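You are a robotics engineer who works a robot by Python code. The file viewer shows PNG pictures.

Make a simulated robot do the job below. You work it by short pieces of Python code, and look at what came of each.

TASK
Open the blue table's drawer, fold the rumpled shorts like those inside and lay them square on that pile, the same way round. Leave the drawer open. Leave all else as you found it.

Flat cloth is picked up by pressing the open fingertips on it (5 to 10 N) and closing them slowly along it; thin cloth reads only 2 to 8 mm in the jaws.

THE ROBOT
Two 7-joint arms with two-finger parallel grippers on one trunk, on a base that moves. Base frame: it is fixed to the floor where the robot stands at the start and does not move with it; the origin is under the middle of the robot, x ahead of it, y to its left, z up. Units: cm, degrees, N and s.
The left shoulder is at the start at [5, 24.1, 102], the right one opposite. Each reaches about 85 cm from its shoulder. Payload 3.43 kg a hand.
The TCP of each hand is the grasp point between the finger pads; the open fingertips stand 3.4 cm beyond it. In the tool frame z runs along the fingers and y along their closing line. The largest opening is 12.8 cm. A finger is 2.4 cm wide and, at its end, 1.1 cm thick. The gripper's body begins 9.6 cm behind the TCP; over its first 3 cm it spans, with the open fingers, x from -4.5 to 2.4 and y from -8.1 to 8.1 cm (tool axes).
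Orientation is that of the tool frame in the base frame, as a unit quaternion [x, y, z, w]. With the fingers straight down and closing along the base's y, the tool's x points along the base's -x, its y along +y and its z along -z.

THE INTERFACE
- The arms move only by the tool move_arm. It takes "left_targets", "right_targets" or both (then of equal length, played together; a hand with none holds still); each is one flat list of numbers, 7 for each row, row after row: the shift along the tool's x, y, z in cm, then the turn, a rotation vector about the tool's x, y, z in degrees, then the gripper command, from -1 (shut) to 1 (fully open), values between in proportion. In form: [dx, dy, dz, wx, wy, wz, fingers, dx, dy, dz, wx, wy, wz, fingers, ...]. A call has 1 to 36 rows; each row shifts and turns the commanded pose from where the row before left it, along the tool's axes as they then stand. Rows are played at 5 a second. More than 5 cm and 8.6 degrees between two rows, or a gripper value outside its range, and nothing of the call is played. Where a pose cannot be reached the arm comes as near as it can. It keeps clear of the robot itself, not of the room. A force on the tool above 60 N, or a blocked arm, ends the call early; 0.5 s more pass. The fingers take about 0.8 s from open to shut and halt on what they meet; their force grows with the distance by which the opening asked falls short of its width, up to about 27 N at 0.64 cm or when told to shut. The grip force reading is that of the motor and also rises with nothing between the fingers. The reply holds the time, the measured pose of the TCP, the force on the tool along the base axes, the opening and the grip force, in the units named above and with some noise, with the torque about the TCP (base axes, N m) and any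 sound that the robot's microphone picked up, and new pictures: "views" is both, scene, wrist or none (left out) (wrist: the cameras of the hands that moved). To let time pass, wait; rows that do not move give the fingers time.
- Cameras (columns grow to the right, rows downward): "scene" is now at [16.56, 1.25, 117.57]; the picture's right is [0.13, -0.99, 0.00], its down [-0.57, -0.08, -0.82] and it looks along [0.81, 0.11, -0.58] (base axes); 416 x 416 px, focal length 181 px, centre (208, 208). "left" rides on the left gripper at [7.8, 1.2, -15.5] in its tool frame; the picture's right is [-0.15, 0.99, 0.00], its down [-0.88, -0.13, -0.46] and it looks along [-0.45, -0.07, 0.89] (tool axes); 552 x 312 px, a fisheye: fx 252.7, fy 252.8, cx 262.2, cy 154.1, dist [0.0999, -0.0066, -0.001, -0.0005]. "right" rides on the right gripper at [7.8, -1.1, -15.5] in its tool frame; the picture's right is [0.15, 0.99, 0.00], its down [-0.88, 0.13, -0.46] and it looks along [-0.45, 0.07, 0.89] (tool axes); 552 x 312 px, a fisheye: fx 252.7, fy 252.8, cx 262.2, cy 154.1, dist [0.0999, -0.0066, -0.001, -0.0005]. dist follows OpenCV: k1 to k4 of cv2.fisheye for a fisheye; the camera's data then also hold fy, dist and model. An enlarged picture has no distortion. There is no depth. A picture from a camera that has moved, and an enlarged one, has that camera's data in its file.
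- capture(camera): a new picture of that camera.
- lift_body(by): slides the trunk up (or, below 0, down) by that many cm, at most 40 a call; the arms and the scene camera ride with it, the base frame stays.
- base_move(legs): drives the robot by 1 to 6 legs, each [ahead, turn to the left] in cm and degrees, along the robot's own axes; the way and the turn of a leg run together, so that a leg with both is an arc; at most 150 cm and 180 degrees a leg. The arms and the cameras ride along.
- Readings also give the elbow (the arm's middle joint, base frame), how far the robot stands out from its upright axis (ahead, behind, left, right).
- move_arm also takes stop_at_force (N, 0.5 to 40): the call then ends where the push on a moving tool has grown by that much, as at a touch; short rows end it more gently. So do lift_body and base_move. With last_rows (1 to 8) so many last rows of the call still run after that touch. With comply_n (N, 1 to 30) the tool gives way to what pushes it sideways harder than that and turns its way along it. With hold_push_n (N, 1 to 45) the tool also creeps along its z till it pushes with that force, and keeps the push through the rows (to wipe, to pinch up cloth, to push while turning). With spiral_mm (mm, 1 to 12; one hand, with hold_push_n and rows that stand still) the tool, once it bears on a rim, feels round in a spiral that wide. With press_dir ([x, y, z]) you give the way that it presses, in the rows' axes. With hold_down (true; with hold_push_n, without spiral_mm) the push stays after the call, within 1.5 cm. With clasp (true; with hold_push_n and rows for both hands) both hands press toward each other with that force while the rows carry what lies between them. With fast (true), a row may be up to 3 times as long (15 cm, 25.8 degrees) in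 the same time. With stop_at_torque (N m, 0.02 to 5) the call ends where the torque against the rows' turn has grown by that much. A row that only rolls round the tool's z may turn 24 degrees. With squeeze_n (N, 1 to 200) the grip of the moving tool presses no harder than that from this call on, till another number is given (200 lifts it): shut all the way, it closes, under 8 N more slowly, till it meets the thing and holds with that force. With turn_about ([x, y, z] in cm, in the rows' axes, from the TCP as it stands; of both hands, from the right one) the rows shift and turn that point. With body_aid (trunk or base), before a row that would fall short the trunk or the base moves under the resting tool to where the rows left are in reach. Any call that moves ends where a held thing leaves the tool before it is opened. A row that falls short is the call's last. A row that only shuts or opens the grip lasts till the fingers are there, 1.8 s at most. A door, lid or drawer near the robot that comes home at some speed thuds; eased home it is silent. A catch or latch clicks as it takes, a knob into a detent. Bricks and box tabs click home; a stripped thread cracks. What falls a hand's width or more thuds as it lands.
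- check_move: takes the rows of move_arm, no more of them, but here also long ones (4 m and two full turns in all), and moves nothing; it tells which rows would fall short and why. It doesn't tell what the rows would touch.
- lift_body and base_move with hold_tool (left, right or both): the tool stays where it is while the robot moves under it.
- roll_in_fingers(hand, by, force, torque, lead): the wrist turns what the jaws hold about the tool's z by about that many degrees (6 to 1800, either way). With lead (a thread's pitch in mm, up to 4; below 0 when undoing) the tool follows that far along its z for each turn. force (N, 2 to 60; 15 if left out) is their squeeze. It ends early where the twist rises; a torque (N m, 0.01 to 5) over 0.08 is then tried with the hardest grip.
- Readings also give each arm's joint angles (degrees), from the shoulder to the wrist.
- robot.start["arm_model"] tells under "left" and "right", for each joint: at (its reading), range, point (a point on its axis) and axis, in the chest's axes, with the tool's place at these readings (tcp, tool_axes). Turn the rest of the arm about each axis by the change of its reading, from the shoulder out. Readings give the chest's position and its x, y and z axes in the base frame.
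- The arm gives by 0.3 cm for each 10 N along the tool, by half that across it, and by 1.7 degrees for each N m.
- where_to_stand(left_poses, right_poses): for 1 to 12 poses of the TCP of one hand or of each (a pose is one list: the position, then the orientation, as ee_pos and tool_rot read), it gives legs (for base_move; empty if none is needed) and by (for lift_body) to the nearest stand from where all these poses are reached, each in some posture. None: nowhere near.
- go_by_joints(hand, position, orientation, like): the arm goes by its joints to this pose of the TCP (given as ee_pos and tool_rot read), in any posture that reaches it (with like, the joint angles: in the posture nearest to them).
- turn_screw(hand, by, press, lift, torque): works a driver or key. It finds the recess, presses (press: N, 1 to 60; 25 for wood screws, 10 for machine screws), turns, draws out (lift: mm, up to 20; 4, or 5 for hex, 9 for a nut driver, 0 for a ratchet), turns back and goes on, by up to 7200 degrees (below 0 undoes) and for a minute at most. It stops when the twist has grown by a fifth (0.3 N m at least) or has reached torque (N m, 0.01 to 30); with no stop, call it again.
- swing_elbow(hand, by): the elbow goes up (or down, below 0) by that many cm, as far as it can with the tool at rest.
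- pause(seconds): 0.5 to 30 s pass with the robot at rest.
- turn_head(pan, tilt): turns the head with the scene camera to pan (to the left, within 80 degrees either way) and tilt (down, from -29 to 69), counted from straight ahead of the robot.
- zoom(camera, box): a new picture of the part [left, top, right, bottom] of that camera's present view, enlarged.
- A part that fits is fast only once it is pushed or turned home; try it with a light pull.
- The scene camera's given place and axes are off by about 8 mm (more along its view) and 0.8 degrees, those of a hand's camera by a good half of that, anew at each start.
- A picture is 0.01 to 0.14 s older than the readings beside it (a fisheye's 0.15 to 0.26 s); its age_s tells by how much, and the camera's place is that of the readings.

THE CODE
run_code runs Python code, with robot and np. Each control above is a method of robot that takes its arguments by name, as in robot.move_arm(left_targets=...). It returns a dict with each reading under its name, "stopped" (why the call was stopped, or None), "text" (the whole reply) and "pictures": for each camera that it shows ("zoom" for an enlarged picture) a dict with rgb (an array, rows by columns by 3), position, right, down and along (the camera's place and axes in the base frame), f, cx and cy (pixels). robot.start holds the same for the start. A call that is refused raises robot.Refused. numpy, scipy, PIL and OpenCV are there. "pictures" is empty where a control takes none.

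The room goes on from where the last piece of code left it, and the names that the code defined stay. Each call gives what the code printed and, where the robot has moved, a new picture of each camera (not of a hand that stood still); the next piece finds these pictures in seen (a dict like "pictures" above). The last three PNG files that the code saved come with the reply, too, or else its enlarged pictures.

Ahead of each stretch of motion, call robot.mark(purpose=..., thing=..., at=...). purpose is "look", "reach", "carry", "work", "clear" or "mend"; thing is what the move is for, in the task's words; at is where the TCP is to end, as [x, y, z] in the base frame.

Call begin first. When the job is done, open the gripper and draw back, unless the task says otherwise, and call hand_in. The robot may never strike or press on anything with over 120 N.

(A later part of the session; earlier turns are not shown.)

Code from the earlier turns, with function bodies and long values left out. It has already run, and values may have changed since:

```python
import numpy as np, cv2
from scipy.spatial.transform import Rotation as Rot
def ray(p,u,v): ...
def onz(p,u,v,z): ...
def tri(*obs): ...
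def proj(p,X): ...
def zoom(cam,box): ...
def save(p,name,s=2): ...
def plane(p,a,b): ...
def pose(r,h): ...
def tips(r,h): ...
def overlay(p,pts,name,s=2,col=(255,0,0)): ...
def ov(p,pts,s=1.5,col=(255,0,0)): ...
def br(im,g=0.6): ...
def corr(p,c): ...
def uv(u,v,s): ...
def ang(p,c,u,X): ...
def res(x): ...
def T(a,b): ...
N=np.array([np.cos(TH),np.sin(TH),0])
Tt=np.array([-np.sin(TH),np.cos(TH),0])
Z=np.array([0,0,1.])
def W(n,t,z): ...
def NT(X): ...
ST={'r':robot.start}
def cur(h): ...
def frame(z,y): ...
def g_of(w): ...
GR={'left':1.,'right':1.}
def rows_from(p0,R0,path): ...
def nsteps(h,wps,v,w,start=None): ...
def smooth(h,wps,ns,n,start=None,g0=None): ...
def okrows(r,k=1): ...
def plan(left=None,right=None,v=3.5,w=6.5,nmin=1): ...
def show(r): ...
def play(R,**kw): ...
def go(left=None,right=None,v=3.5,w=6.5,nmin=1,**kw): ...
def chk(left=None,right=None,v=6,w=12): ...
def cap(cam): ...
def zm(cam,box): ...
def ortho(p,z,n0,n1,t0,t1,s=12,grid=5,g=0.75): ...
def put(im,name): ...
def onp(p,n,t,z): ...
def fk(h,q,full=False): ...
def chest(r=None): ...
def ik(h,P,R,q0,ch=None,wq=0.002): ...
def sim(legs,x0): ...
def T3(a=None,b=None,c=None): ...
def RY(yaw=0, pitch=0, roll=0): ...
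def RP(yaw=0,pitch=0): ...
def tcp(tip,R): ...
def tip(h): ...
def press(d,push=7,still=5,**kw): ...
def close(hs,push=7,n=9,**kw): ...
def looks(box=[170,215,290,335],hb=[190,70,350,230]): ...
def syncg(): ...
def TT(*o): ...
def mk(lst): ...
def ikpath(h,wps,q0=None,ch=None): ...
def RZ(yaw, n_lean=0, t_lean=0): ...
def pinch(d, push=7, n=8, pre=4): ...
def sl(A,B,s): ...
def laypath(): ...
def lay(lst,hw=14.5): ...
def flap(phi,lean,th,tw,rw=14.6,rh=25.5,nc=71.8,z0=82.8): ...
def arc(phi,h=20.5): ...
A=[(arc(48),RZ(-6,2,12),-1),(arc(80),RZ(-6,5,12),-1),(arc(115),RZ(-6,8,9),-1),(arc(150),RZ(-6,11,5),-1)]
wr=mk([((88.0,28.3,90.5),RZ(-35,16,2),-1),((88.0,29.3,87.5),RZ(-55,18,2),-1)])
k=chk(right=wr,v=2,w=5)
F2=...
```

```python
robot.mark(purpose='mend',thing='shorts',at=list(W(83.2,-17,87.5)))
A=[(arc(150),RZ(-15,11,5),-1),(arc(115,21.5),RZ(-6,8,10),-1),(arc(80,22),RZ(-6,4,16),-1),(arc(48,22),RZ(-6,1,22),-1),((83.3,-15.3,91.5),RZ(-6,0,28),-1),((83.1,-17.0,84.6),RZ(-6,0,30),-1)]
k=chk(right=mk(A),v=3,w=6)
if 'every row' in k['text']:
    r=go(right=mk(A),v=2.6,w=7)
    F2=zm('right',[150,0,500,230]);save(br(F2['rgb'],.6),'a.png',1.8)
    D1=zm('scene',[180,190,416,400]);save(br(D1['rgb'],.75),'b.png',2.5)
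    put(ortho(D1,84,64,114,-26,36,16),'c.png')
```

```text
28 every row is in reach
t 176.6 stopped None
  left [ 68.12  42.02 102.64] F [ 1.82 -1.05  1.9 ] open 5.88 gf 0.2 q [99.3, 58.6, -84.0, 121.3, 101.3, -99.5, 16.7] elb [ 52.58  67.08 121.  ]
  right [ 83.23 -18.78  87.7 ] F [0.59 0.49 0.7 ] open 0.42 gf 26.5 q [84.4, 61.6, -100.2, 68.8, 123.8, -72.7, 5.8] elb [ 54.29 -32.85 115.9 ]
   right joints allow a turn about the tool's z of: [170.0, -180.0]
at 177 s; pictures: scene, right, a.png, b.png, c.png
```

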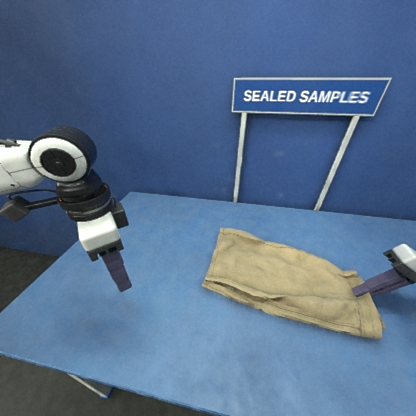

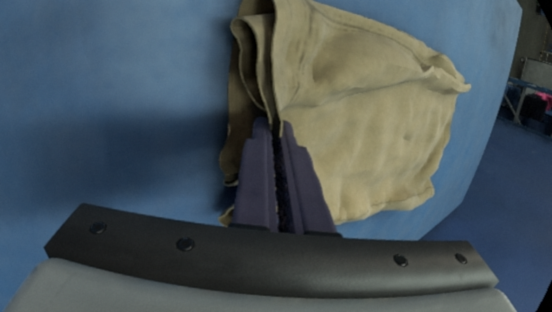

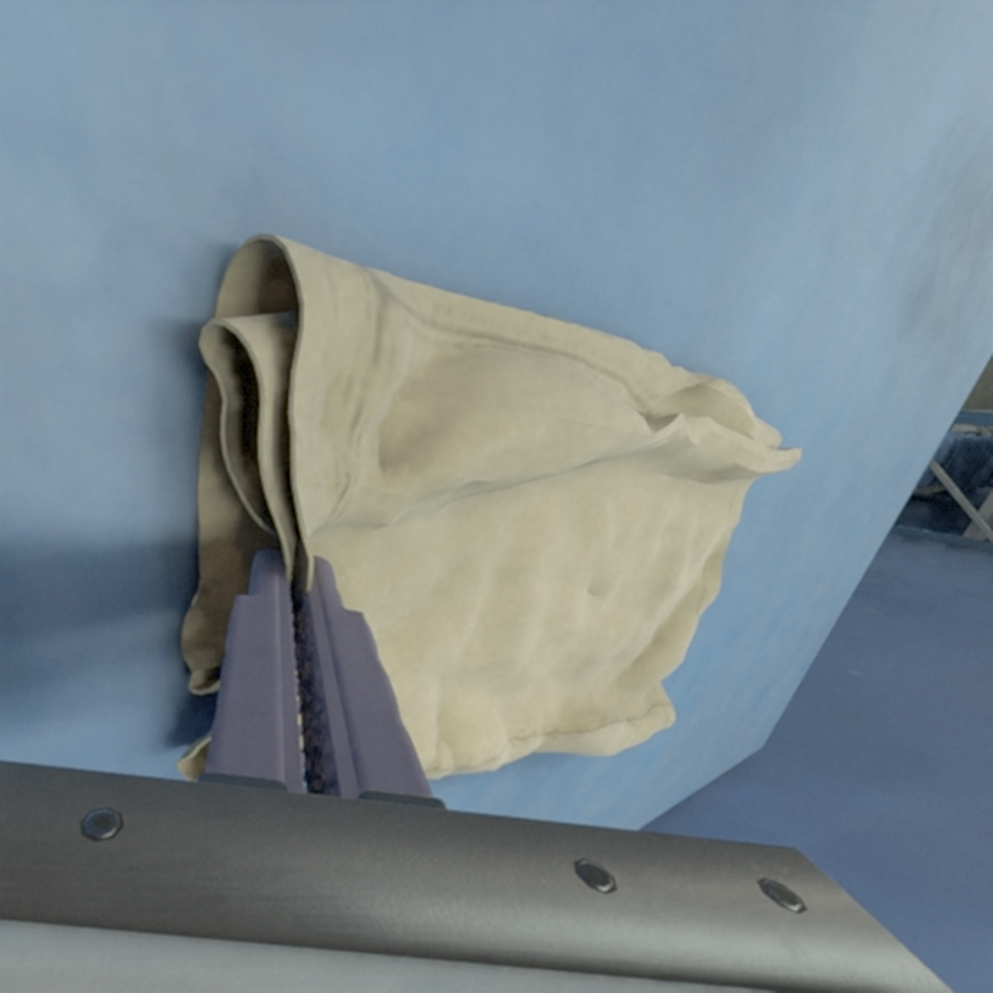

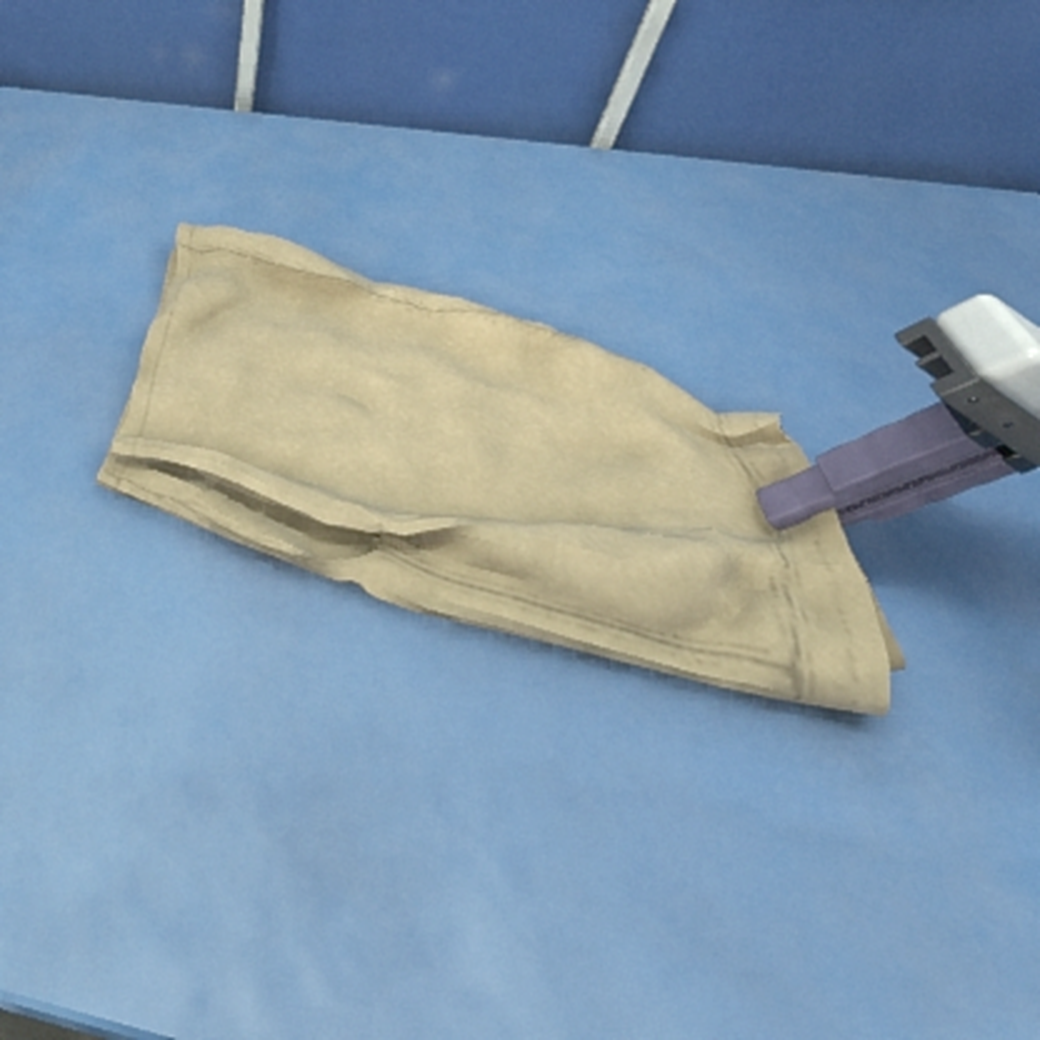

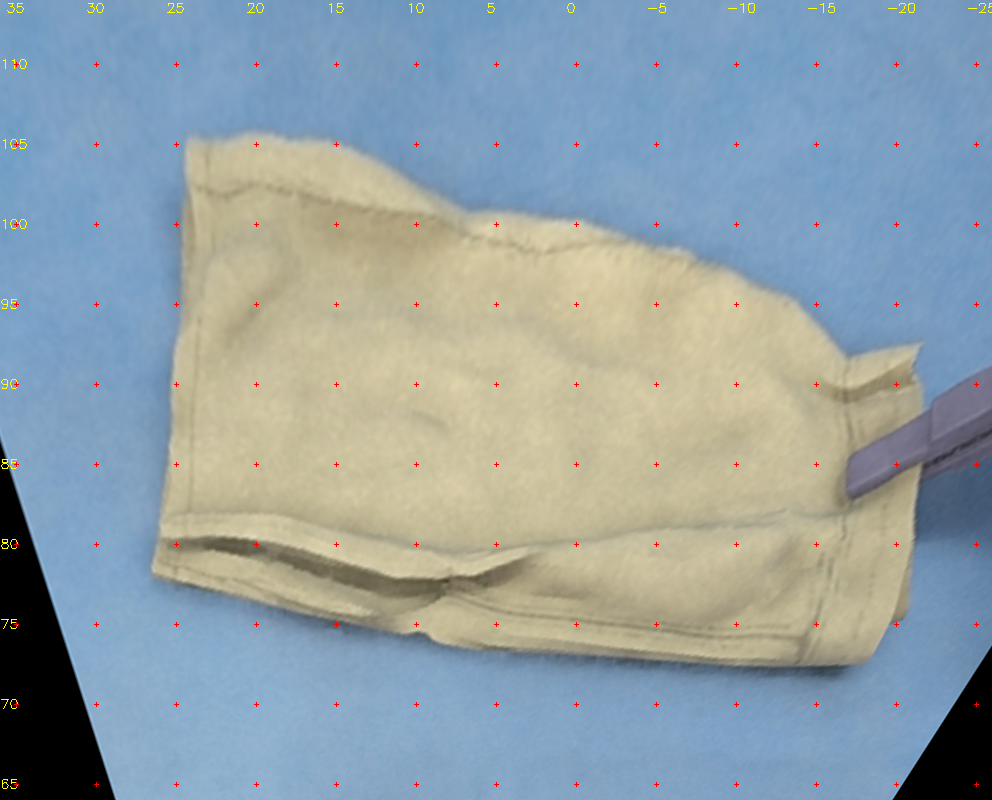

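```python
K1=zm('scene',[345,290,395,345]);K2=zm('right',[205,0,325,90])
save(br(K1['rgb'],.7),'a.png',2);save(br(K2['rgb'],.6),'b.png',1.6)
print('outer loop',TT((D1,888,712,2.5),(F2,268,236,1.8)))
print('inner loop',TT((D1,905,667,2.5),(F2,212,322,1.8)))
print(NT(tip('right')))
```

```text
outer loop (array([ 72.75, -18.13,  84.15]), [0.06, 0.06])
inner loop (array([ 75.04, -20.01,  84.61]), [0.02, 0.02])
[ 83.22 -17.1   84.75]
at 177 s; pictures: a.png, b.png
```

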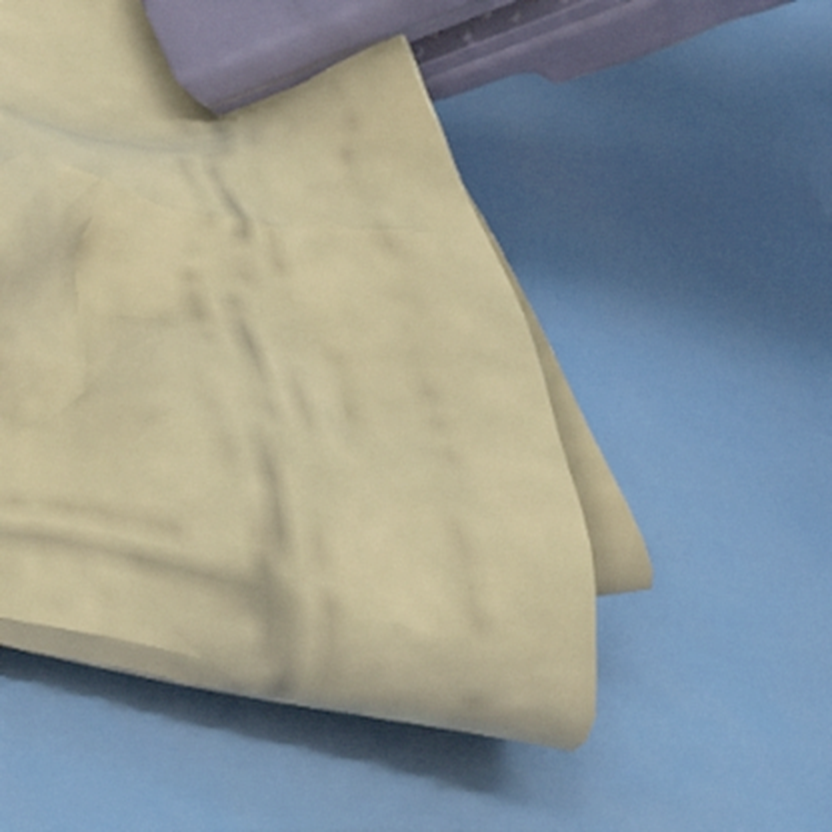

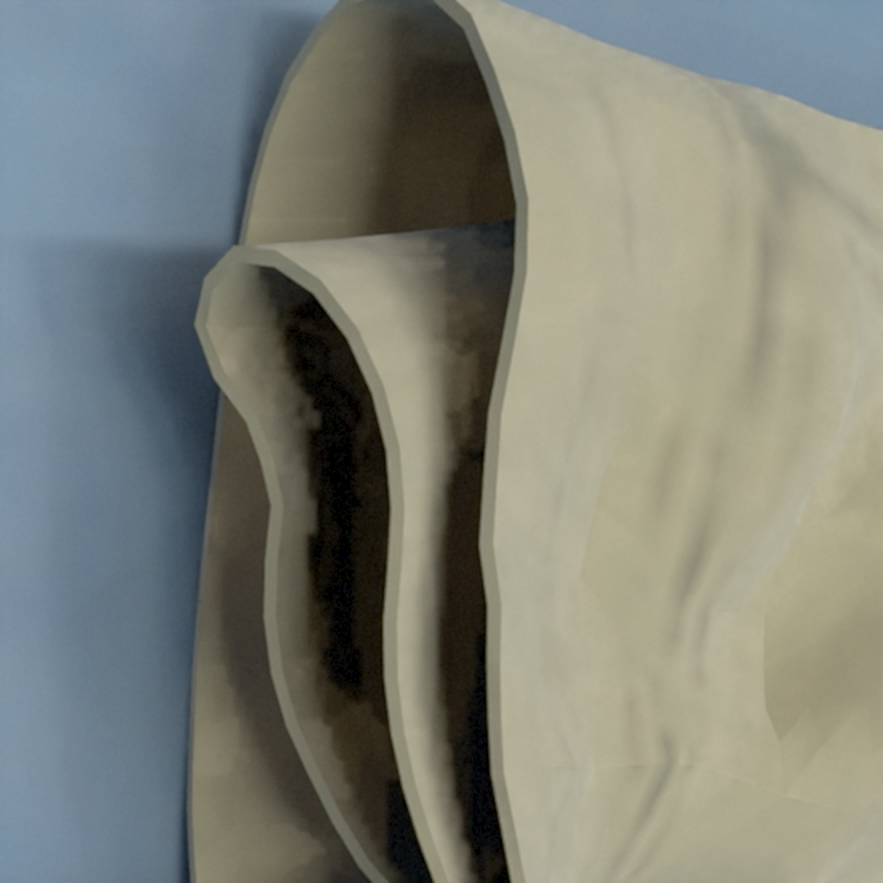

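```python
RLg=RP(-50,25);g=g_of(7);zl_=RLg.apply([0,0,1.]);tl_=W(74.0,-16.8,82.6)
gl=mk([((68,10,99),RP(-48,15),g)])+[(tcp(tl_-10*zl_,RLg),RLg,g),(tcp(tl_-3*zl_,RLg),RLg,g)]
pr_,Rr=cur('right')
def arc2(phi,h=20.5,z0=83.6):
    a=np.radians(phi);s=-23.4*np.cos(a)
    return np.array([86.05+0.122*s,6.1+0.9925*s,z0+h*np.sin(a)])
Lend=RZ(-10,22,-45);OFF=np.array([-8.0,0.98,0])
def flip(lst):
    L=[];R=[]
    for phi,s,Rq in lst:
        L.append((tuple(arc2(phi)+OFF),sl(RLg,Lend,s),-1));R.append((tuple(arc2(phi)),Rq,-1))
    return mk(L),mk(R)
FL=[(18,.05,RZ(-6,0,28)),(48,.2,RZ(-6,0,24)),(80,.45,RZ(-6,2,18)),(115,.7,RZ(-6,6,11)),(150,.92,RZ(-6,11,5)),(174,1,RZ(-6,13,3))]
L,R=flip(FL)
k=chk(left=gl+L,right=[(pr_,Rr,-1)]*3+R,v=4,w=8)
ikpath('left',gl+L);ikpath('right',R)
```

```text
34 left hand would fall short: row 14, 15, 16, 17, 18, 19 (row 14: the arm would meet the robot's body; short by 3.7 cm and 2.0 degrees; another posture of the arm reaches the last pose; with body_aid the robot looks for a place from which the rows are in reach)
left [ 67.  11. 102.] [ 98.   9. -84. 109.  88. -85.  51.] err 0.00 elb [ 66.  45. 122.] wr [ 63.  15. 125.]
left [ 70. -12.  95.] [ 85. -23. -90.  72.  67. -68.  46.] err 1.73 elb [ 64.  28. 115.] wr [ 64.  -2. 115.]
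left [ 72. -15.  88.] [ 72. -23. -90.  66.  55. -62.  41.] err 3.25 elb [ 63.  28. 109.] wr [ 66.  -2. 108.]
left [ 74. -14.  93.] [ 81. -23. -90.  64.  66. -62.  41.] err 2.48 elb [ 64.  28. 114.] wr [ 68.  -2. 113.]
left [ 75.  -7. 102.] [ 90. -15. -81.  74.  73. -73.  46.] err 0.00 elb [ 66.  32. 118.] wr [ 69.   3. 122.]
left [ 77.   5. 107.] [ 88.  10. -73.  98.  76. -74.  54.] err 0.00 elb [ 67.  45. 117.] wr [ 70.  17. 126.]
left [ 78.  19. 105.] [ 77.  38. -67. 114.  82. -66.  49.] err 0.00 elb [ 60.  60. 113.] wr [ 71.  33. 122.]
left [79. 29. 96.] [ 60.  58. -65. 114.  90. -49.  32.] err 0.00 elb [ 51.  67. 110.] wr [ 72.  45. 112.]
left [80. 33. 88.] [ 49.  60. -67. 107.  95. -39.  18.] err 0.00 elb [ 49.  67. 107.] wr [ 72.  49. 103.]
right [ 83. -18.  93.] [  91.   63. -100.   74.  121.  -77.   13.] err 0.00 elb [ 54. -33. 118.] wr [ 83. -29. 114.]
right [ 84. -11. 102.] [102.  57. -98.  80. 118. -83.  30.] err 0.00 elb [ 56. -31. 122.] wr [ 84. -20. 124.]
right [ 85.   1. 107.] [109.  40. -98.  81. 115. -83.  48.] err 0.00 elb [ 61. -25. 126.] wr [ 85.  -6. 129.]
right [ 87.  15. 105.] [ 109.   16. -101.   72.  110.  -78.   62.] err 0.00 elb [ 66. -13. 127.] wr [ 84.  11. 129.]
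right [88. 26. 97.] [ 102.   -6. -107.   57.  102.  -72.   68.] err 0.00 elb [ 67.  -1. 124.] wr [ 83.  24. 120.]
right [88. 29. 89.] [  93.  -15. -112.   46.   98.  -67.   69.] err 0.00 elb [ 66.   4. 119.] wr [ 83.  28. 112.]
at 177 s; pictures: scene
```

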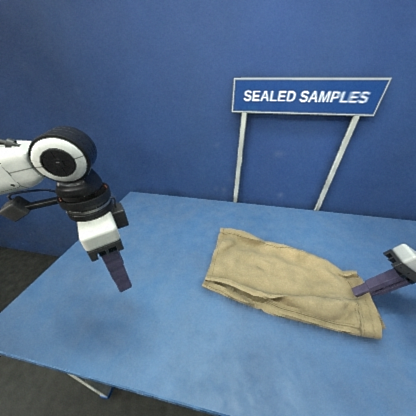

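```python
for yaw,pit in [(-55,38),(-55,44),(-62,42),(-50,48)]:
    RLg=RP(yaw,pit);zl_=RLg.apply([0,0,1.]);tl_=W(74.0,-16.8,82.8)
    gl=mk([((68,10,99),RP(yaw+3,pit*.7),g)])+[(tcp(tl_-4*zl_+W(0,0,6),RLg),RLg,g),(tcp(tl_,RLg),RLg,g)]
    L,R=flip(FL);print(yaw,pit,end=' ')
    k=chk(left=gl+L,right=[(pr_,Rr,-1)]*3+R,v=4,w=8)
```

```text
-55 38 35 left hand would fall short: row 15, 16, 17, 18, 19 (row 15: the arm would meet the robot's body; short by 2.5 cm and 1.0 degrees; another posture of the arm reaches the last pose; with body_aid the robot looks for a place from which the rows are in reach)
-55 44 35 left hand would fall short: row 16, 17, 18, 19 (row 16: the arm would meet the robot's body; short by 4.0 cm and 1.0 degrees; another posture of the arm reaches the last pose; with body_aid the robot looks for a place from which the rows are in reach)
-62 42 35 left hand would fall short: row 16, 17, 18, 19 (row 16: the arm would meet the robot's body; short by 1.9 cm and 0.0 degrees; another posture of the arm reaches the last pose; with body_aid the robot looks for a place from which the rows are in reach)
-50 48 35 left hand would fall short: row 15, 16, 17, 18, 19 (row 15: the arm would meet the robot's body; short by 0.5 cm and 0.0 degrees; another posture of the arm reaches the last pose; with body_aid the robot looks for a place from which the rows are in reach)
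at 177 s; pictures: scene
```

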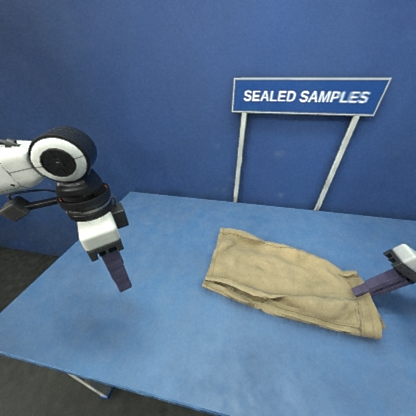

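```python
bx,by,bh=ST['r']['robot x, y, heading'];B=np.array([bx,by,0])
def virt(wps,turn,fwd=0):
    Q=Rot.from_rotvec(Z*np.radians(-turn));hd=np.radians(bh+turn);B2=B+fwd*np.array([np.cos(hd),np.sin(hd),0])
    return [(B+Q.apply(P-B2),Q*R,g) for P,R,g in wps]
FL=[(18,.05,RZ(-6,0,28)),(48,.2,RZ(-6,2,24)),(80,.45,RZ(-6,7,18)),(115,.7,RZ(-6,14,12)),(150,.92,RZ(-6,21,9)),(174,1,RZ(-6,24,8))]
Lend=RZ(-10,25,-45)
for turn,yaw,pit in [(-12,-55,35),(-15,-52,32),(-18,-50,28)]:
    RLg=RP(yaw,pit);zl_=RLg.apply([0,0,1.]);tl_=W(74.0,-16.8,82.8)
    gl=mk([((70,10,99),RP(yaw,pit*.7),g)])+[(tcp(tl_-4*zl_+W(0,0,6),RLg),RLg,g),(tcp(tl_,RLg),RLg,g)]
    L,R=flip(FL);print(turn,yaw,pit,end=' ')
    k=chk(left=virt(gl+L,turn),right=virt([(pr_,Rr,-1)]*3+R,turn),v=4,w=8)
```

```text
-12 -55 35 33 right hand would fall short: row 32, 33 (row 32: the arm would meet the robot's body; short by 1.7 cm and 1.0 degrees; no clear posture reaches the last pose from here; it does with the tool turned by [12.0, 7.0, 6.0] degrees about the base axes; with body_aid the robot looks for a place from which the rows are in reach)
-15 -52 32 33 right hand would fall short: row 30, 31, 32, 33 (row 30: the arm would meet the robot's body; short by 1.0 cm and 1.0 degrees; no clear posture reaches the last pose from here; it does with the tool turned by [11.0, 8.0, 6.0] degrees about the base axes; with body_aid the robot looks for a place from which the rows are in reach)
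-18 -50 28 32 right hand would fall short: row 28, 29, 30, 31, 32 (row 28: the arm would meet the robot's body; short by 3.5 cm and 2.0 degrees; no clear posture reaches the last pose from here; it does with the tool turned by [22.0, 17.0, 12.0] degrees about the base axes; with body_aid the robot looks for a place from which the rows are in reach)
at 177 s; pictures: scene
```

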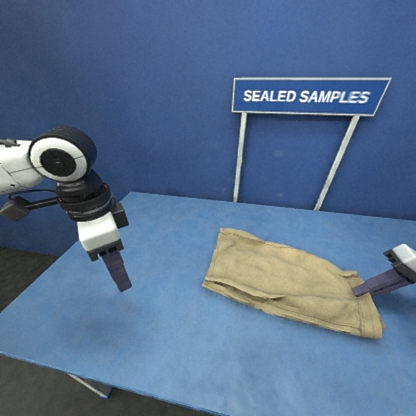

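```python
for turn,yaw,pit,nl,tl in [(-10,-57,38,18,19),(-12,-55,36,20,22),(-8,-60,41,17,16)]:
    FL=[(18,.05,RZ(-6,0,28)),(48,.2,RZ(-6,2,25)),(80,.45,RZ(-6,6,22)),(115,.7,RZ(-6,nl*.6,tl)),(150,.92,RZ(-6,nl*.9,tl)),(174,1,RZ(-6,nl,tl))]
    RLg=RP(yaw,pit);zl_=RLg.apply([0,0,1.]);tl_=W(74.0,-16.8,82.8)
    gl=mk([((70,10,99),RP(yaw,pit*.7),g)])+[(tcp(tl_-4*zl_+W(0,0,6),RLg),RLg,g),(tcp(tl_,RLg),RLg,g)]
    L,R=flip(FL);print(turn,yaw,pit,end=' ')
    k=chk(left=virt(gl+L,turn),right=virt([(pr_,Rr,-1)]*3+R,turn),v=4,w=8)
```

```text
-10 -57 38 33 every row is in reach
-12 -55 36 33 every row is in reach
-8 -60 41 33 every row is in reach
at 177 s; pictures: scene
```

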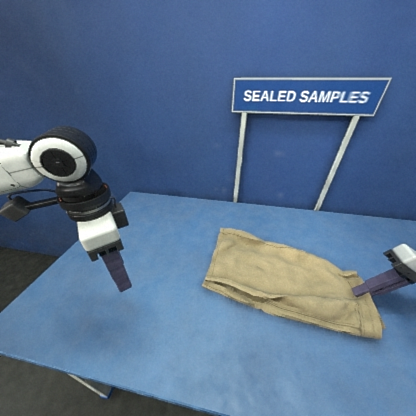

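```python
robot.mark(purpose='reach',thing='waistband of the shorts',at=list(tcp(W(74,-16.8,82.8),RP(-57,38))))
r=robot.base_move(legs=[[0,-10]],hold_tool='right');show(r);print(r['robot x, y, heading'],NT(tip('right')))
RLg=RP(-57,38);zl_=RLg.apply([0,0,1.]);tl_=W(73.9,-16.6,82.8);g=g_of(7);nl,tl=18,19
FL=[(18,.05,RZ(-6,0,28)),(48,.2,RZ(-6,2,25)),(80,.45,RZ(-6,6,22)),(115,.7,RZ(-6,nl*.6,tl)),(150,.92,RZ(-6,nl*.9,tl)),(174,1,RZ(-6,nl,tl))]
gl=mk([((70,10,99),RP(-55,27),g)])+[(tcp(tl_-1.5*zl_+W(0,0,7),RLg),RLg,g),(tcp(tl_-1.5*zl_+W(0,0,2.5),RLg),RLg,g)]
L,R=flip(FL);pr_,Rr=cur('right')
k=chk(left=gl+[(tcp(tl_,RLg),RLg,g)]+L,right=[(pr_,Rr,-1)]*4+R,v=4,w=8)
if 'every row' in k['text']:
    r=go(left=gl,v=3.2)
    a2=zm('left',[150,40,390,250]);save(br(a2['rgb'],.7),'a.png',1.8)
    a3=zm('right',[150,0,400,150]);save(br(a3['rgb'],.6),'b.png',1.8)
```

```text
t 179.0 stopped None
  left [ 71.88  35.26 102.61] F [ 2.67 -1.59 -1.2 ] open 5.88 gf 0.2 q [98.8, 58.4, -83.7, 121.0, 101.5, -99.8, 16.7] elb [ 61.07  62.61 120.9 ]
  right [ 83.21 -18.69  87.73] F [-0.55 -1.51  0.  ] open 0.42 gf 27.4 q [84.0, 42.5, -99.4, 54.8, 124.8, -76.3, 2.7] elb [ 53.87 -30.38 115.1 ]
[20.49, 29.47, 18.9] [ 83.21 -17.    84.78]
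33 every row is in reach
t 183.1 stopped None
  left [ 72.3  -14.08  89.18] F [-1.39 -0.74 -1.  ] open 6.88 gf 0.1 q [80.0, -11.9, -98.9, 79.1, 50.4, -56.2, 55.6] elb [ 67.84  27.65 112.4 ]
  right [ 83.21 -18.69  87.76] F [ 0.04 -0.81  0.3 ] open 0.42 gf 27.5 q [84.1, 42.5, -99.4, 54.8, 124.8, -76.3, 2.7] elb [ 53.87 -30.38 115.1 ]
   left joints allow a turn about the tool's z of: [100.0, -120.0]
at 183 s; pictures: scene, left, a.png, b.png
```

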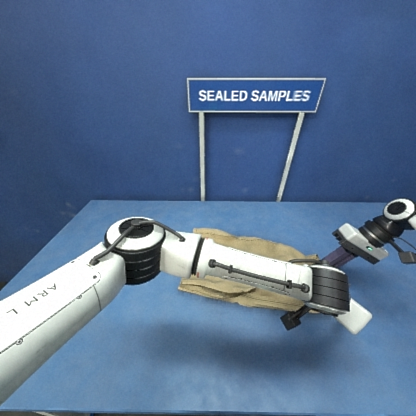

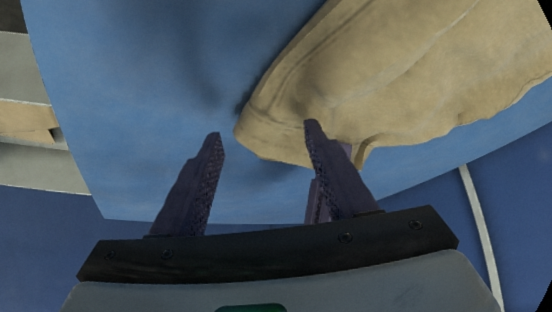

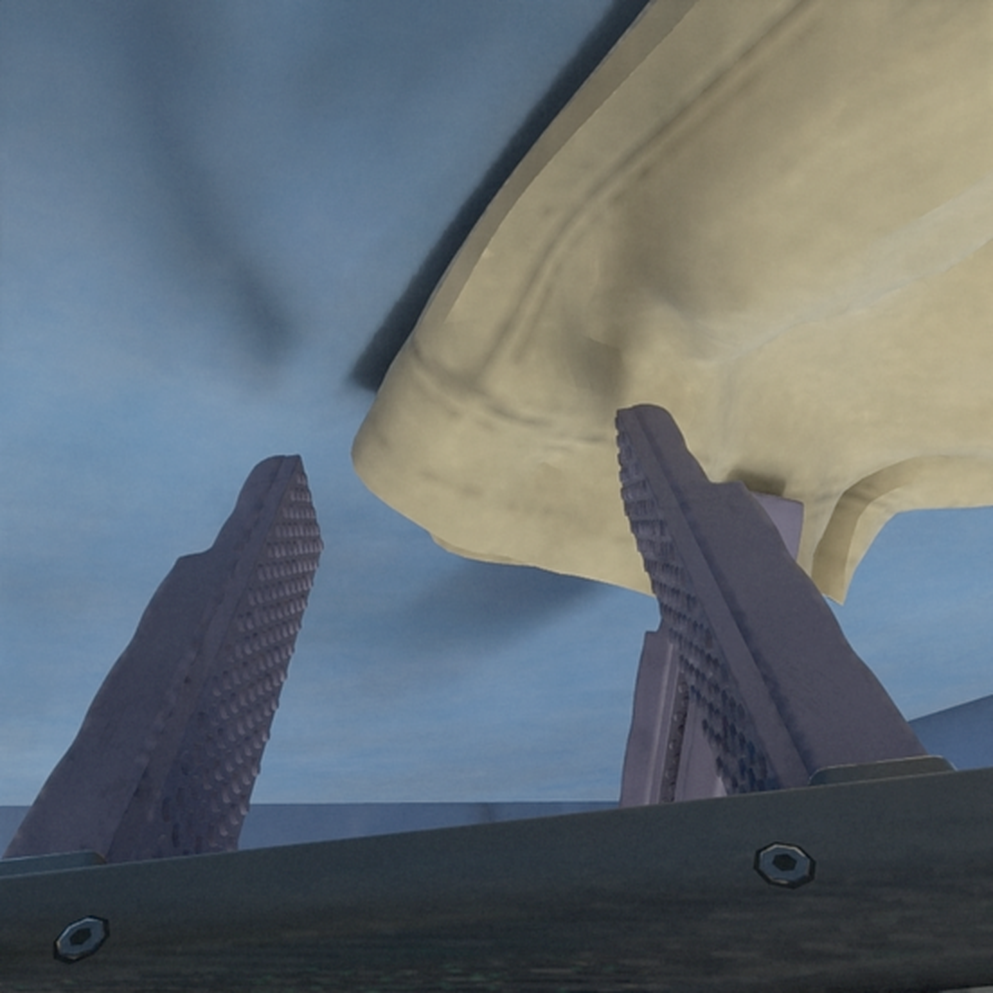

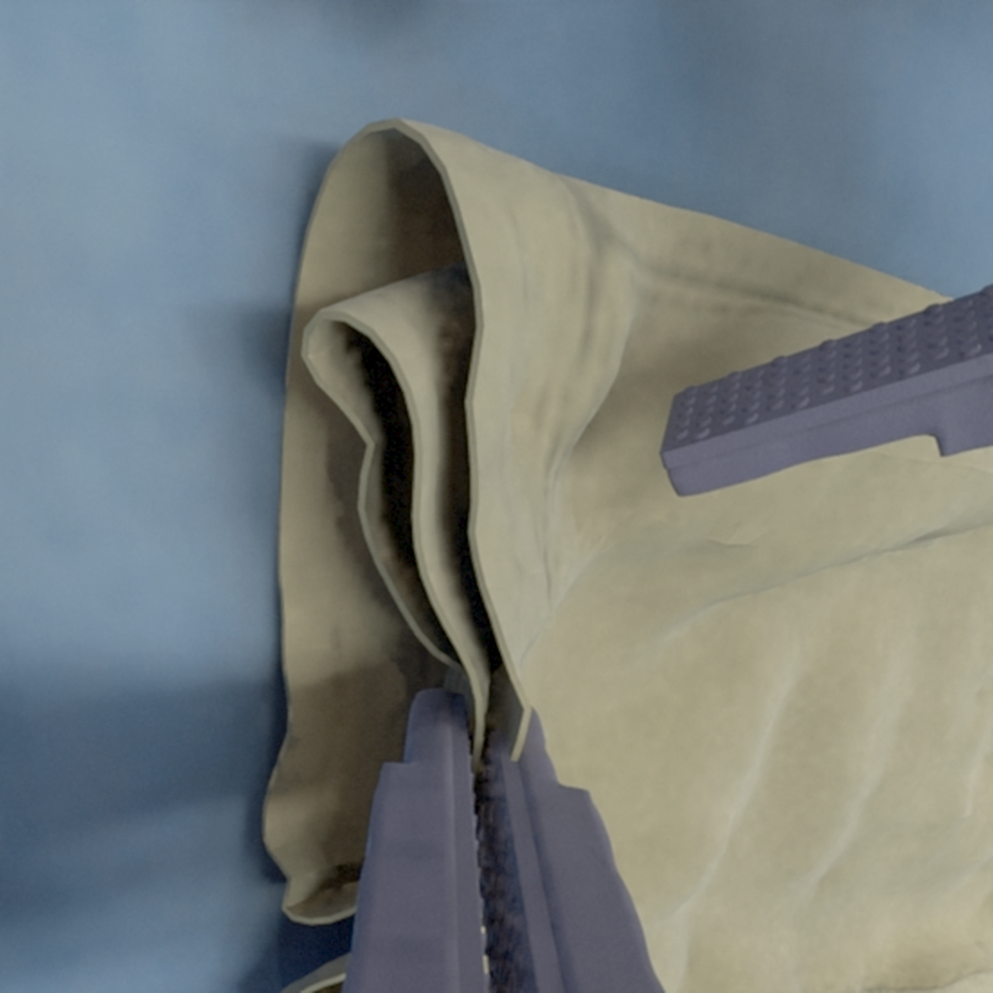

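```python
tl_=W(74.3,-17.1,83.3)
r=go(left=[(tcp(tl_,RLg),RLg,g)],v=1.5)
def pinch1(h,dy,push=8,n=8,pre=6):
    pd=[float(a) for a in cur(h)[1].inv().apply(-Z)]
    R={h+'_targets':[0,0,0,0,0,0,GR[h]]*pre+sum([[0,dy/n,0,0,0,0,float(g)] for g in np.linspace(GR[h],-1,n+1)[1:]],[])+[0,0,0,0,0,0,-1]*2}
    r=play(R,hold_push_n=push,press_dir=pd)
    for k in range(2):
        if r['stopped'] and 'left the tool' in r['stopped']:
            g0=g_of(r[h+'_opening']) if r[h+'_opening']>0.8 else -1
            r=play({h+'_targets':sum([[0,0,0,0,0,0,float(g)] for g in [g0]+list(np.linspace(g0,-1,4)[1:])+[-1,-1]],[])},hold_push_n=push,press_dir=pd)
    print('  tip',h,NT(tip(h)));return r
r=pinch1('left',1.3,push=7)
a2=zm('left',[150,20,390,230]);save(br(a2['rgb'],.7),'a.png',1.8)
a3=zm('right',[150,0,400,150]);save(br(a3['rgb'],.6),'b.png',1.8)
```

```text
t 184.0 stopped None
  left [ 73.14 -15.29  85.99] F [-1.37  1.49  2.4 ] open 6.88 gf 0.0 q [76.3, -14.8, -100.6, 71.4, 49.9, -52.5, 52.1] elb [ 66.66  26.23 110.6 ]
  right [ 83.21 -18.67  87.75] F [-0.01 -0.67  0.3 ] open 0.42 gf 27.1 q [84.1, 42.5, -99.4, 54.9, 124.8, -76.3, 2.7] elb [ 53.87 -30.38 115.1 ]
   left joints allow a turn about the tool's z of: [50.0, -90.0]
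t 187.4 stopped None
  left [ 74.28 -14.7   85.85] F [ 0.09 -0.05  6.6 ] open 0.85 gf 5.3 q [76.1, -13.5, -100.4, 71.2, 49.8, -51.4, 50.9] elb [ 67.03  26.94 110.4 ]
  right [ 83.15 -18.65  87.74] F [-1.84 -0.74 -1.1 ] open 0.42 gf 27.0 q [84.0, 42.5, -99.4, 54.9, 124.7, -76.3, 2.7] elb [ 53.87 -30.38 115.1 ]
   left joints allow a turn about the tool's z of: [80.0, -100.0]
  tip left [ 75.43 -16.46  83.18]
at 187 s; pictures: scene, left, a.png, b.png
```

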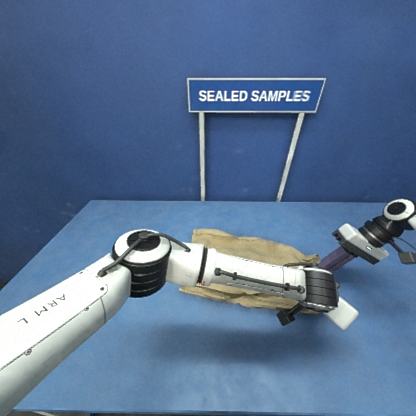

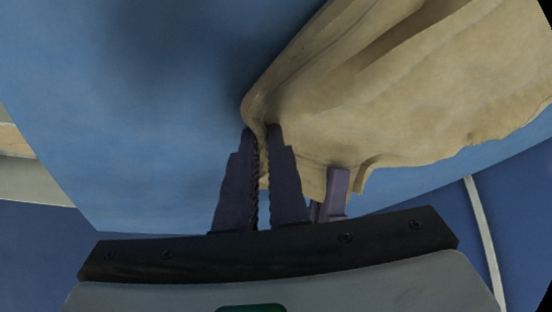

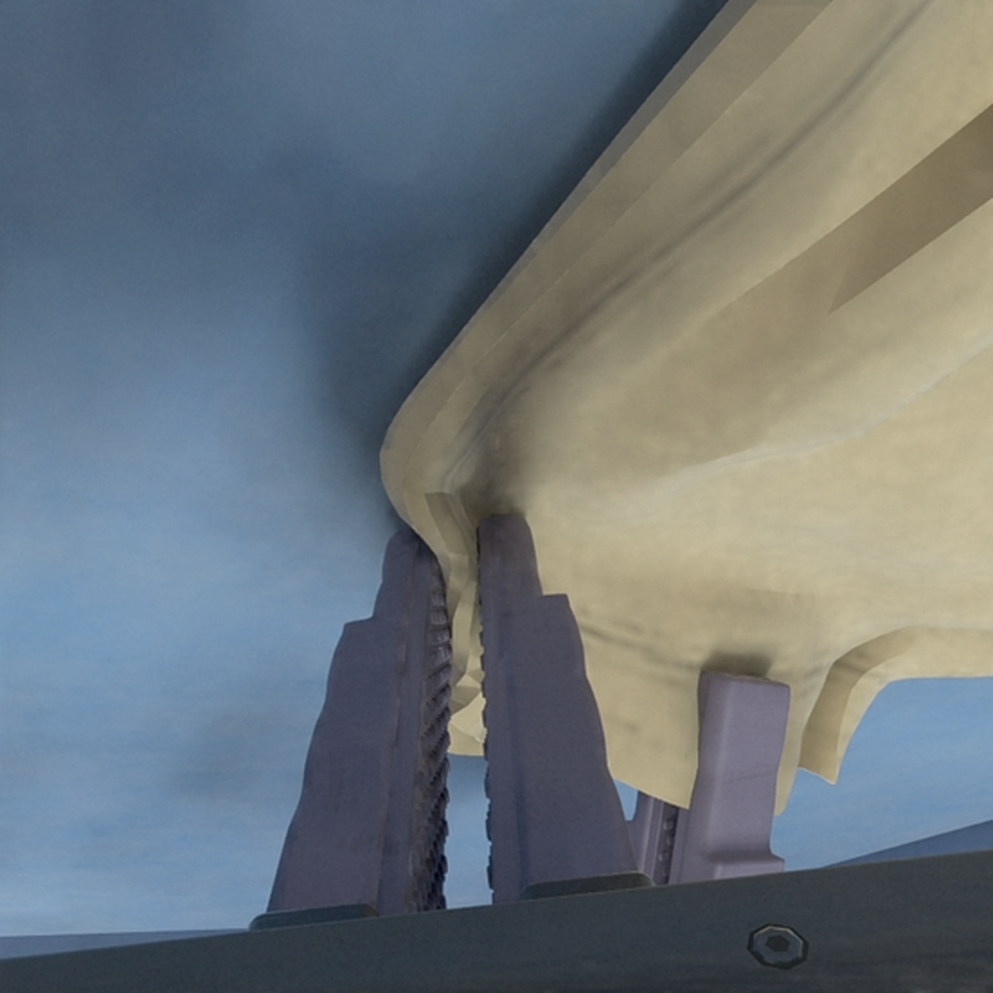

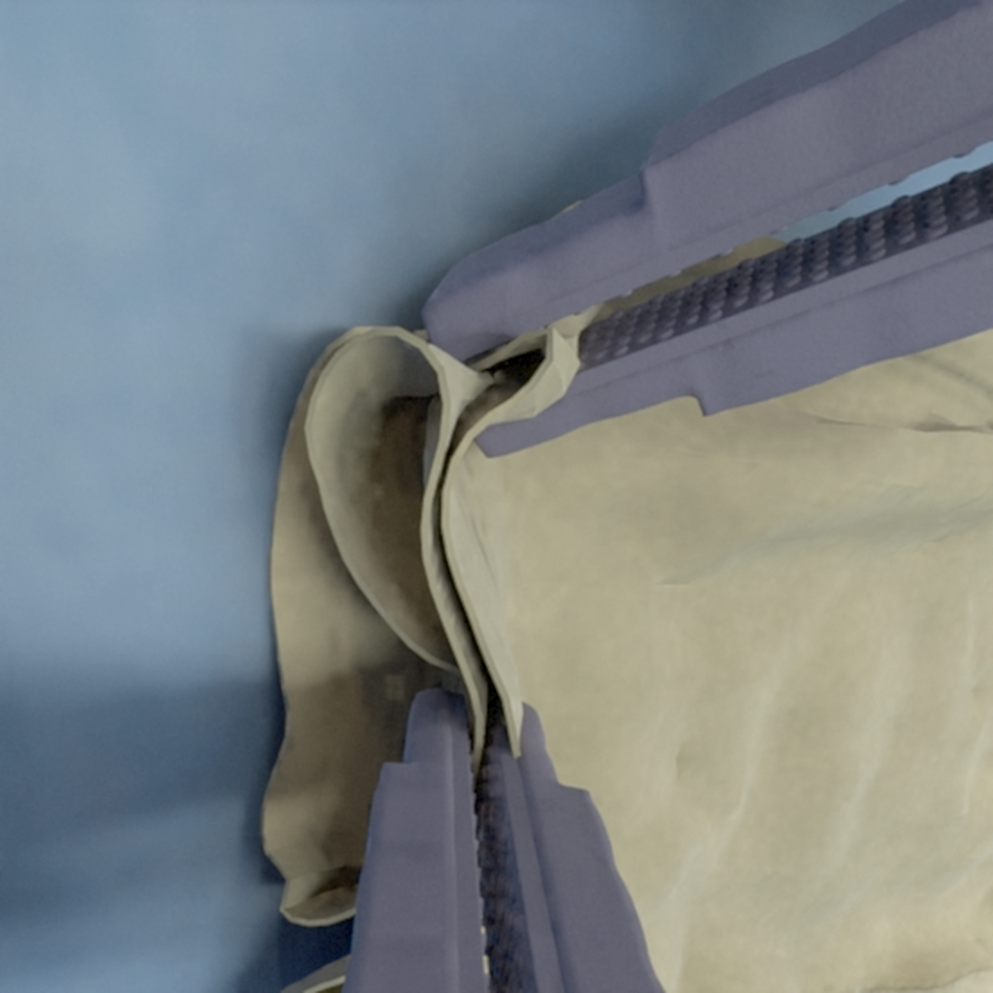

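```python
OFF=np.array([-7.75,0.95,-0.2])
L,R=flip(FL[:5]);L6,R6=flip(FL)
k=chk(left=L6,right=R6,v=3,w=6)
if 'every row' in k['text']:
    robot.mark(purpose='work',thing='shorts',at=list(R6[-1][0]))
    r=go(left=L,right=R,v=2.4)
    F2=zm('right',[0,0,400,200]);save(br(F2['rgb'],.6),'a.png',1.8)
    D1=zm('scene',[130,180,310,360]);save(br(D1['rgb'],.7),'b.png',2.4)
    put(ortho(D1,85,66,112,-4,42,18),'c.png')
```

```text
24 every row is in reach
t 192.9 stopped None
  left [79.59 29.5  95.6 ] F [ 1.6  -0.82 -1.5 ] open 0.47 gf 27.2 q [64.0, 77.3, -76.0, 123.8, 87.9, -34.5, 35.7] elb [ 52.15  68.43 114.6 ]
  right [87.58 25.12 96.9 ] F [-2.68  0.7   1.3 ] open 0.42 gf 27.0 q [101.0, -7.0, -107.0, 61.8, 104.6, -54.8, 64.7] elb [ 63.53  -6.34 123.2 ]
   left joints allow a turn about the tool's z of: [200.0, -130.0] | right joints allow a turn about the tool's z of: [110.0, -230.0]
at 193 s; pictures: scene, right, left, a.png, b.png, c.png
```

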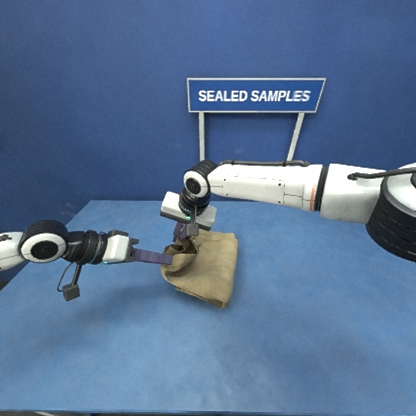

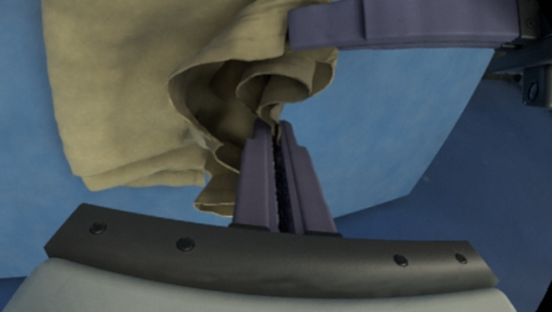

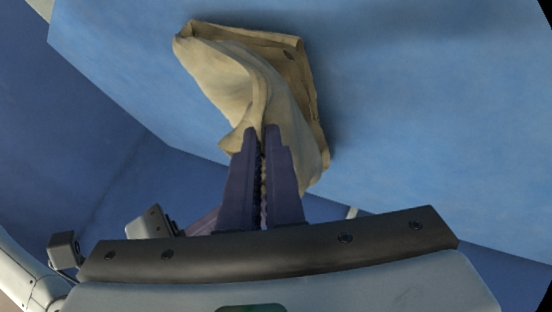

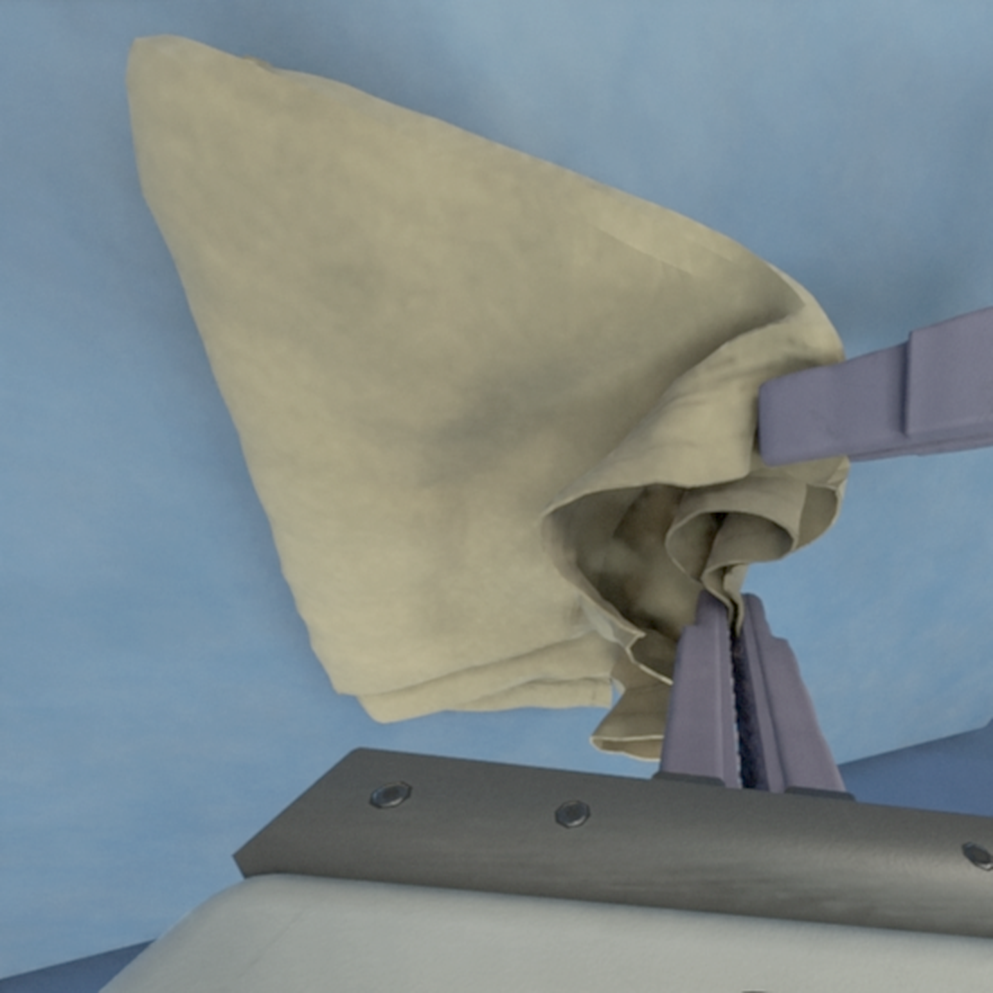

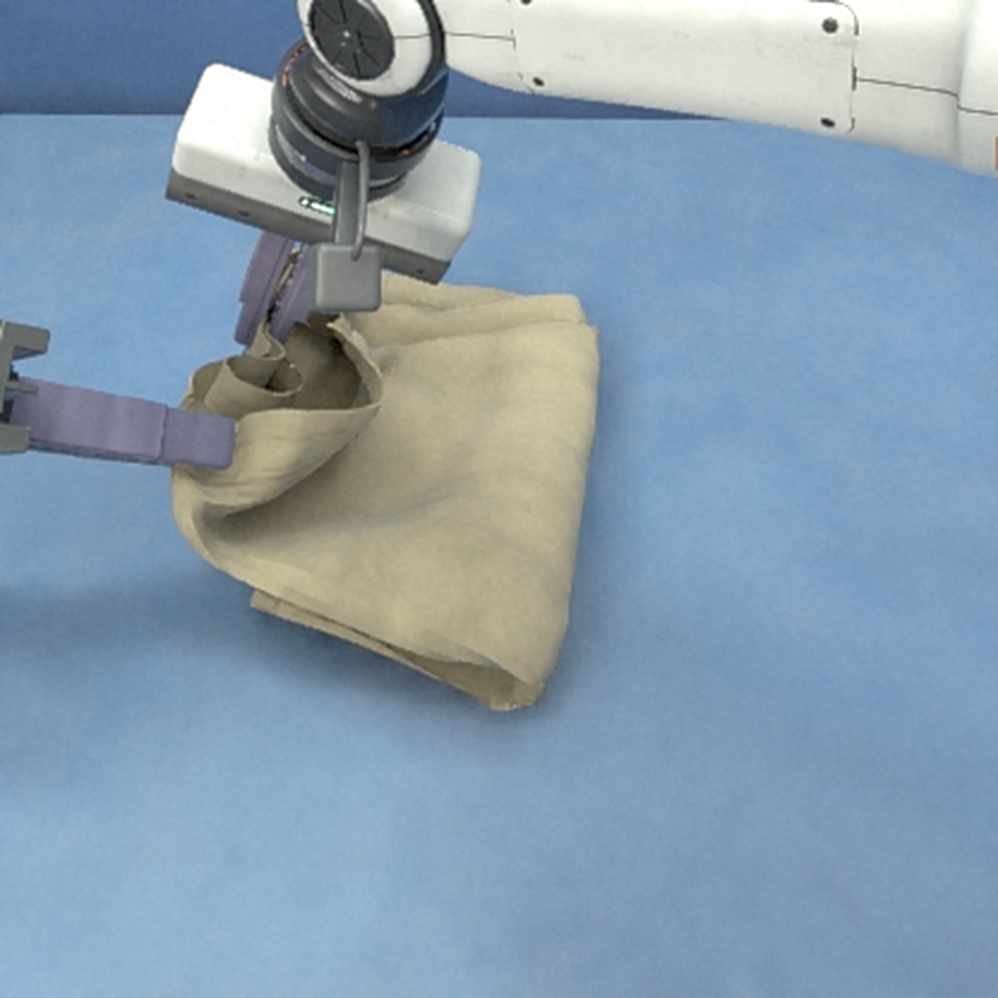

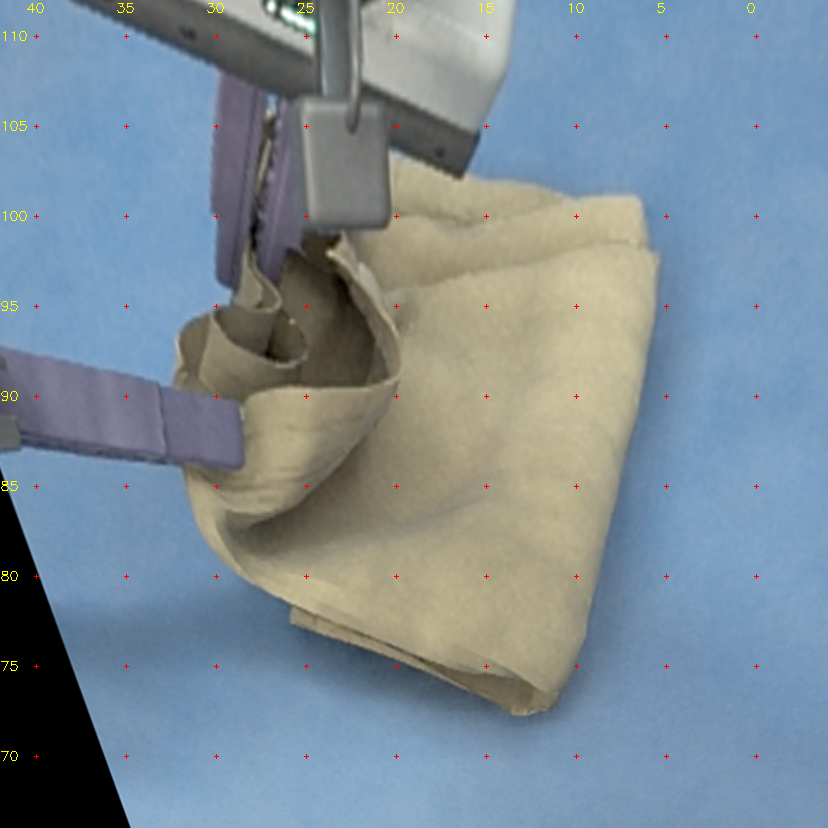

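```python
def Lrot(gam,beta):
    az=np.radians(-57+gam);h=N*np.cos(az)+Tt*np.sin(az)
    return Rot.from_rotvec(-h*np.radians(beta))*RP(-57+gam,38)
for gam,beta in [(85,40),(70,40),(58,45)]:
    Q=Lrot(gam,beta);print(gam,beta,'z',NT(Q.apply([0,0,1.])),'x',NT(Q.apply([1.,0,0])),'y',NT(Q.apply([0,1.,0])))
    wl=mk([((80.2,29.8,90.5),sl(cur('left')[1],Q,.6),-1),((79.9,31.6,86.3),Q,-1)]);wr=mk([((88.8,28.7,90.5),RZ(-7,17,19),-1),((89.0,30.2,86.0),RZ(-8,18,21),-1)])
    chk(left=wl,right=wr,v=2,w=5);ikpath('left',wl)
Q=cur('left')[1];print('now',NT(Q.apply([0,0,1.])),NT(Q.apply([1.,0,0])),NT(Q.apply([0,1.,0])))
```

```text
85 40 z [ 0.78 -0.16 -0.6 ] x [-0.51 -0.72 -0.47] y [-0.36  0.68 -0.64]
12 every row is in reach
left [78. 31. 93.] [ 41.  76. -66. 140.  21. -48. 111.] err 0.00 elb [ 51.  68. 111.] wr [ 62.  41. 107.]
left [77. 32. 88.] [ 30.  62. -67. 140.  -2. -73. 132.] err 0.00 elb [ 52.  65. 105.] wr [ 59.  36. 103.]
70 40 z [ 0.71 -0.36 -0.6 ] x [-0.68 -0.56 -0.47] y [-0.17  0.75 -0.64]
9 every row is in reach
left [78. 32. 93.] [ 46.  80. -70. 136.  34. -35.  96.] err 0.00 elb [ 50.  69. 114.] wr [ 64.  44. 107.]
left [77. 33. 88.] [ 33.  75. -68. 138.   5. -48. 124.] err 0.00 elb [ 50.  68. 110.] wr [ 61.  41. 103.]
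58 45 z [ 0.63 -0.55 -0.56] x [-0.78 -0.45 -0.44] y [-0.01  0.71 -0.71]
7 every row is in reach
left [78. 32. 93.] [ 51.  83. -75. 131.  52. -22.  76.] err 0.00 elb [ 49.  70. 115.] wr [ 66.  46. 106.]
left [78. 33. 88.] [ 30.  82. -65. 131.  11. -22. 117.] err 0.01 elb [ 48.  70. 113.] wr [ 63.  46. 101.]
now [ 0.37 -0.67 -0.65] [-0.86  0.03 -0.52] [ 0.37  0.74 -0.56]
at 193 s; pictures: scene
```

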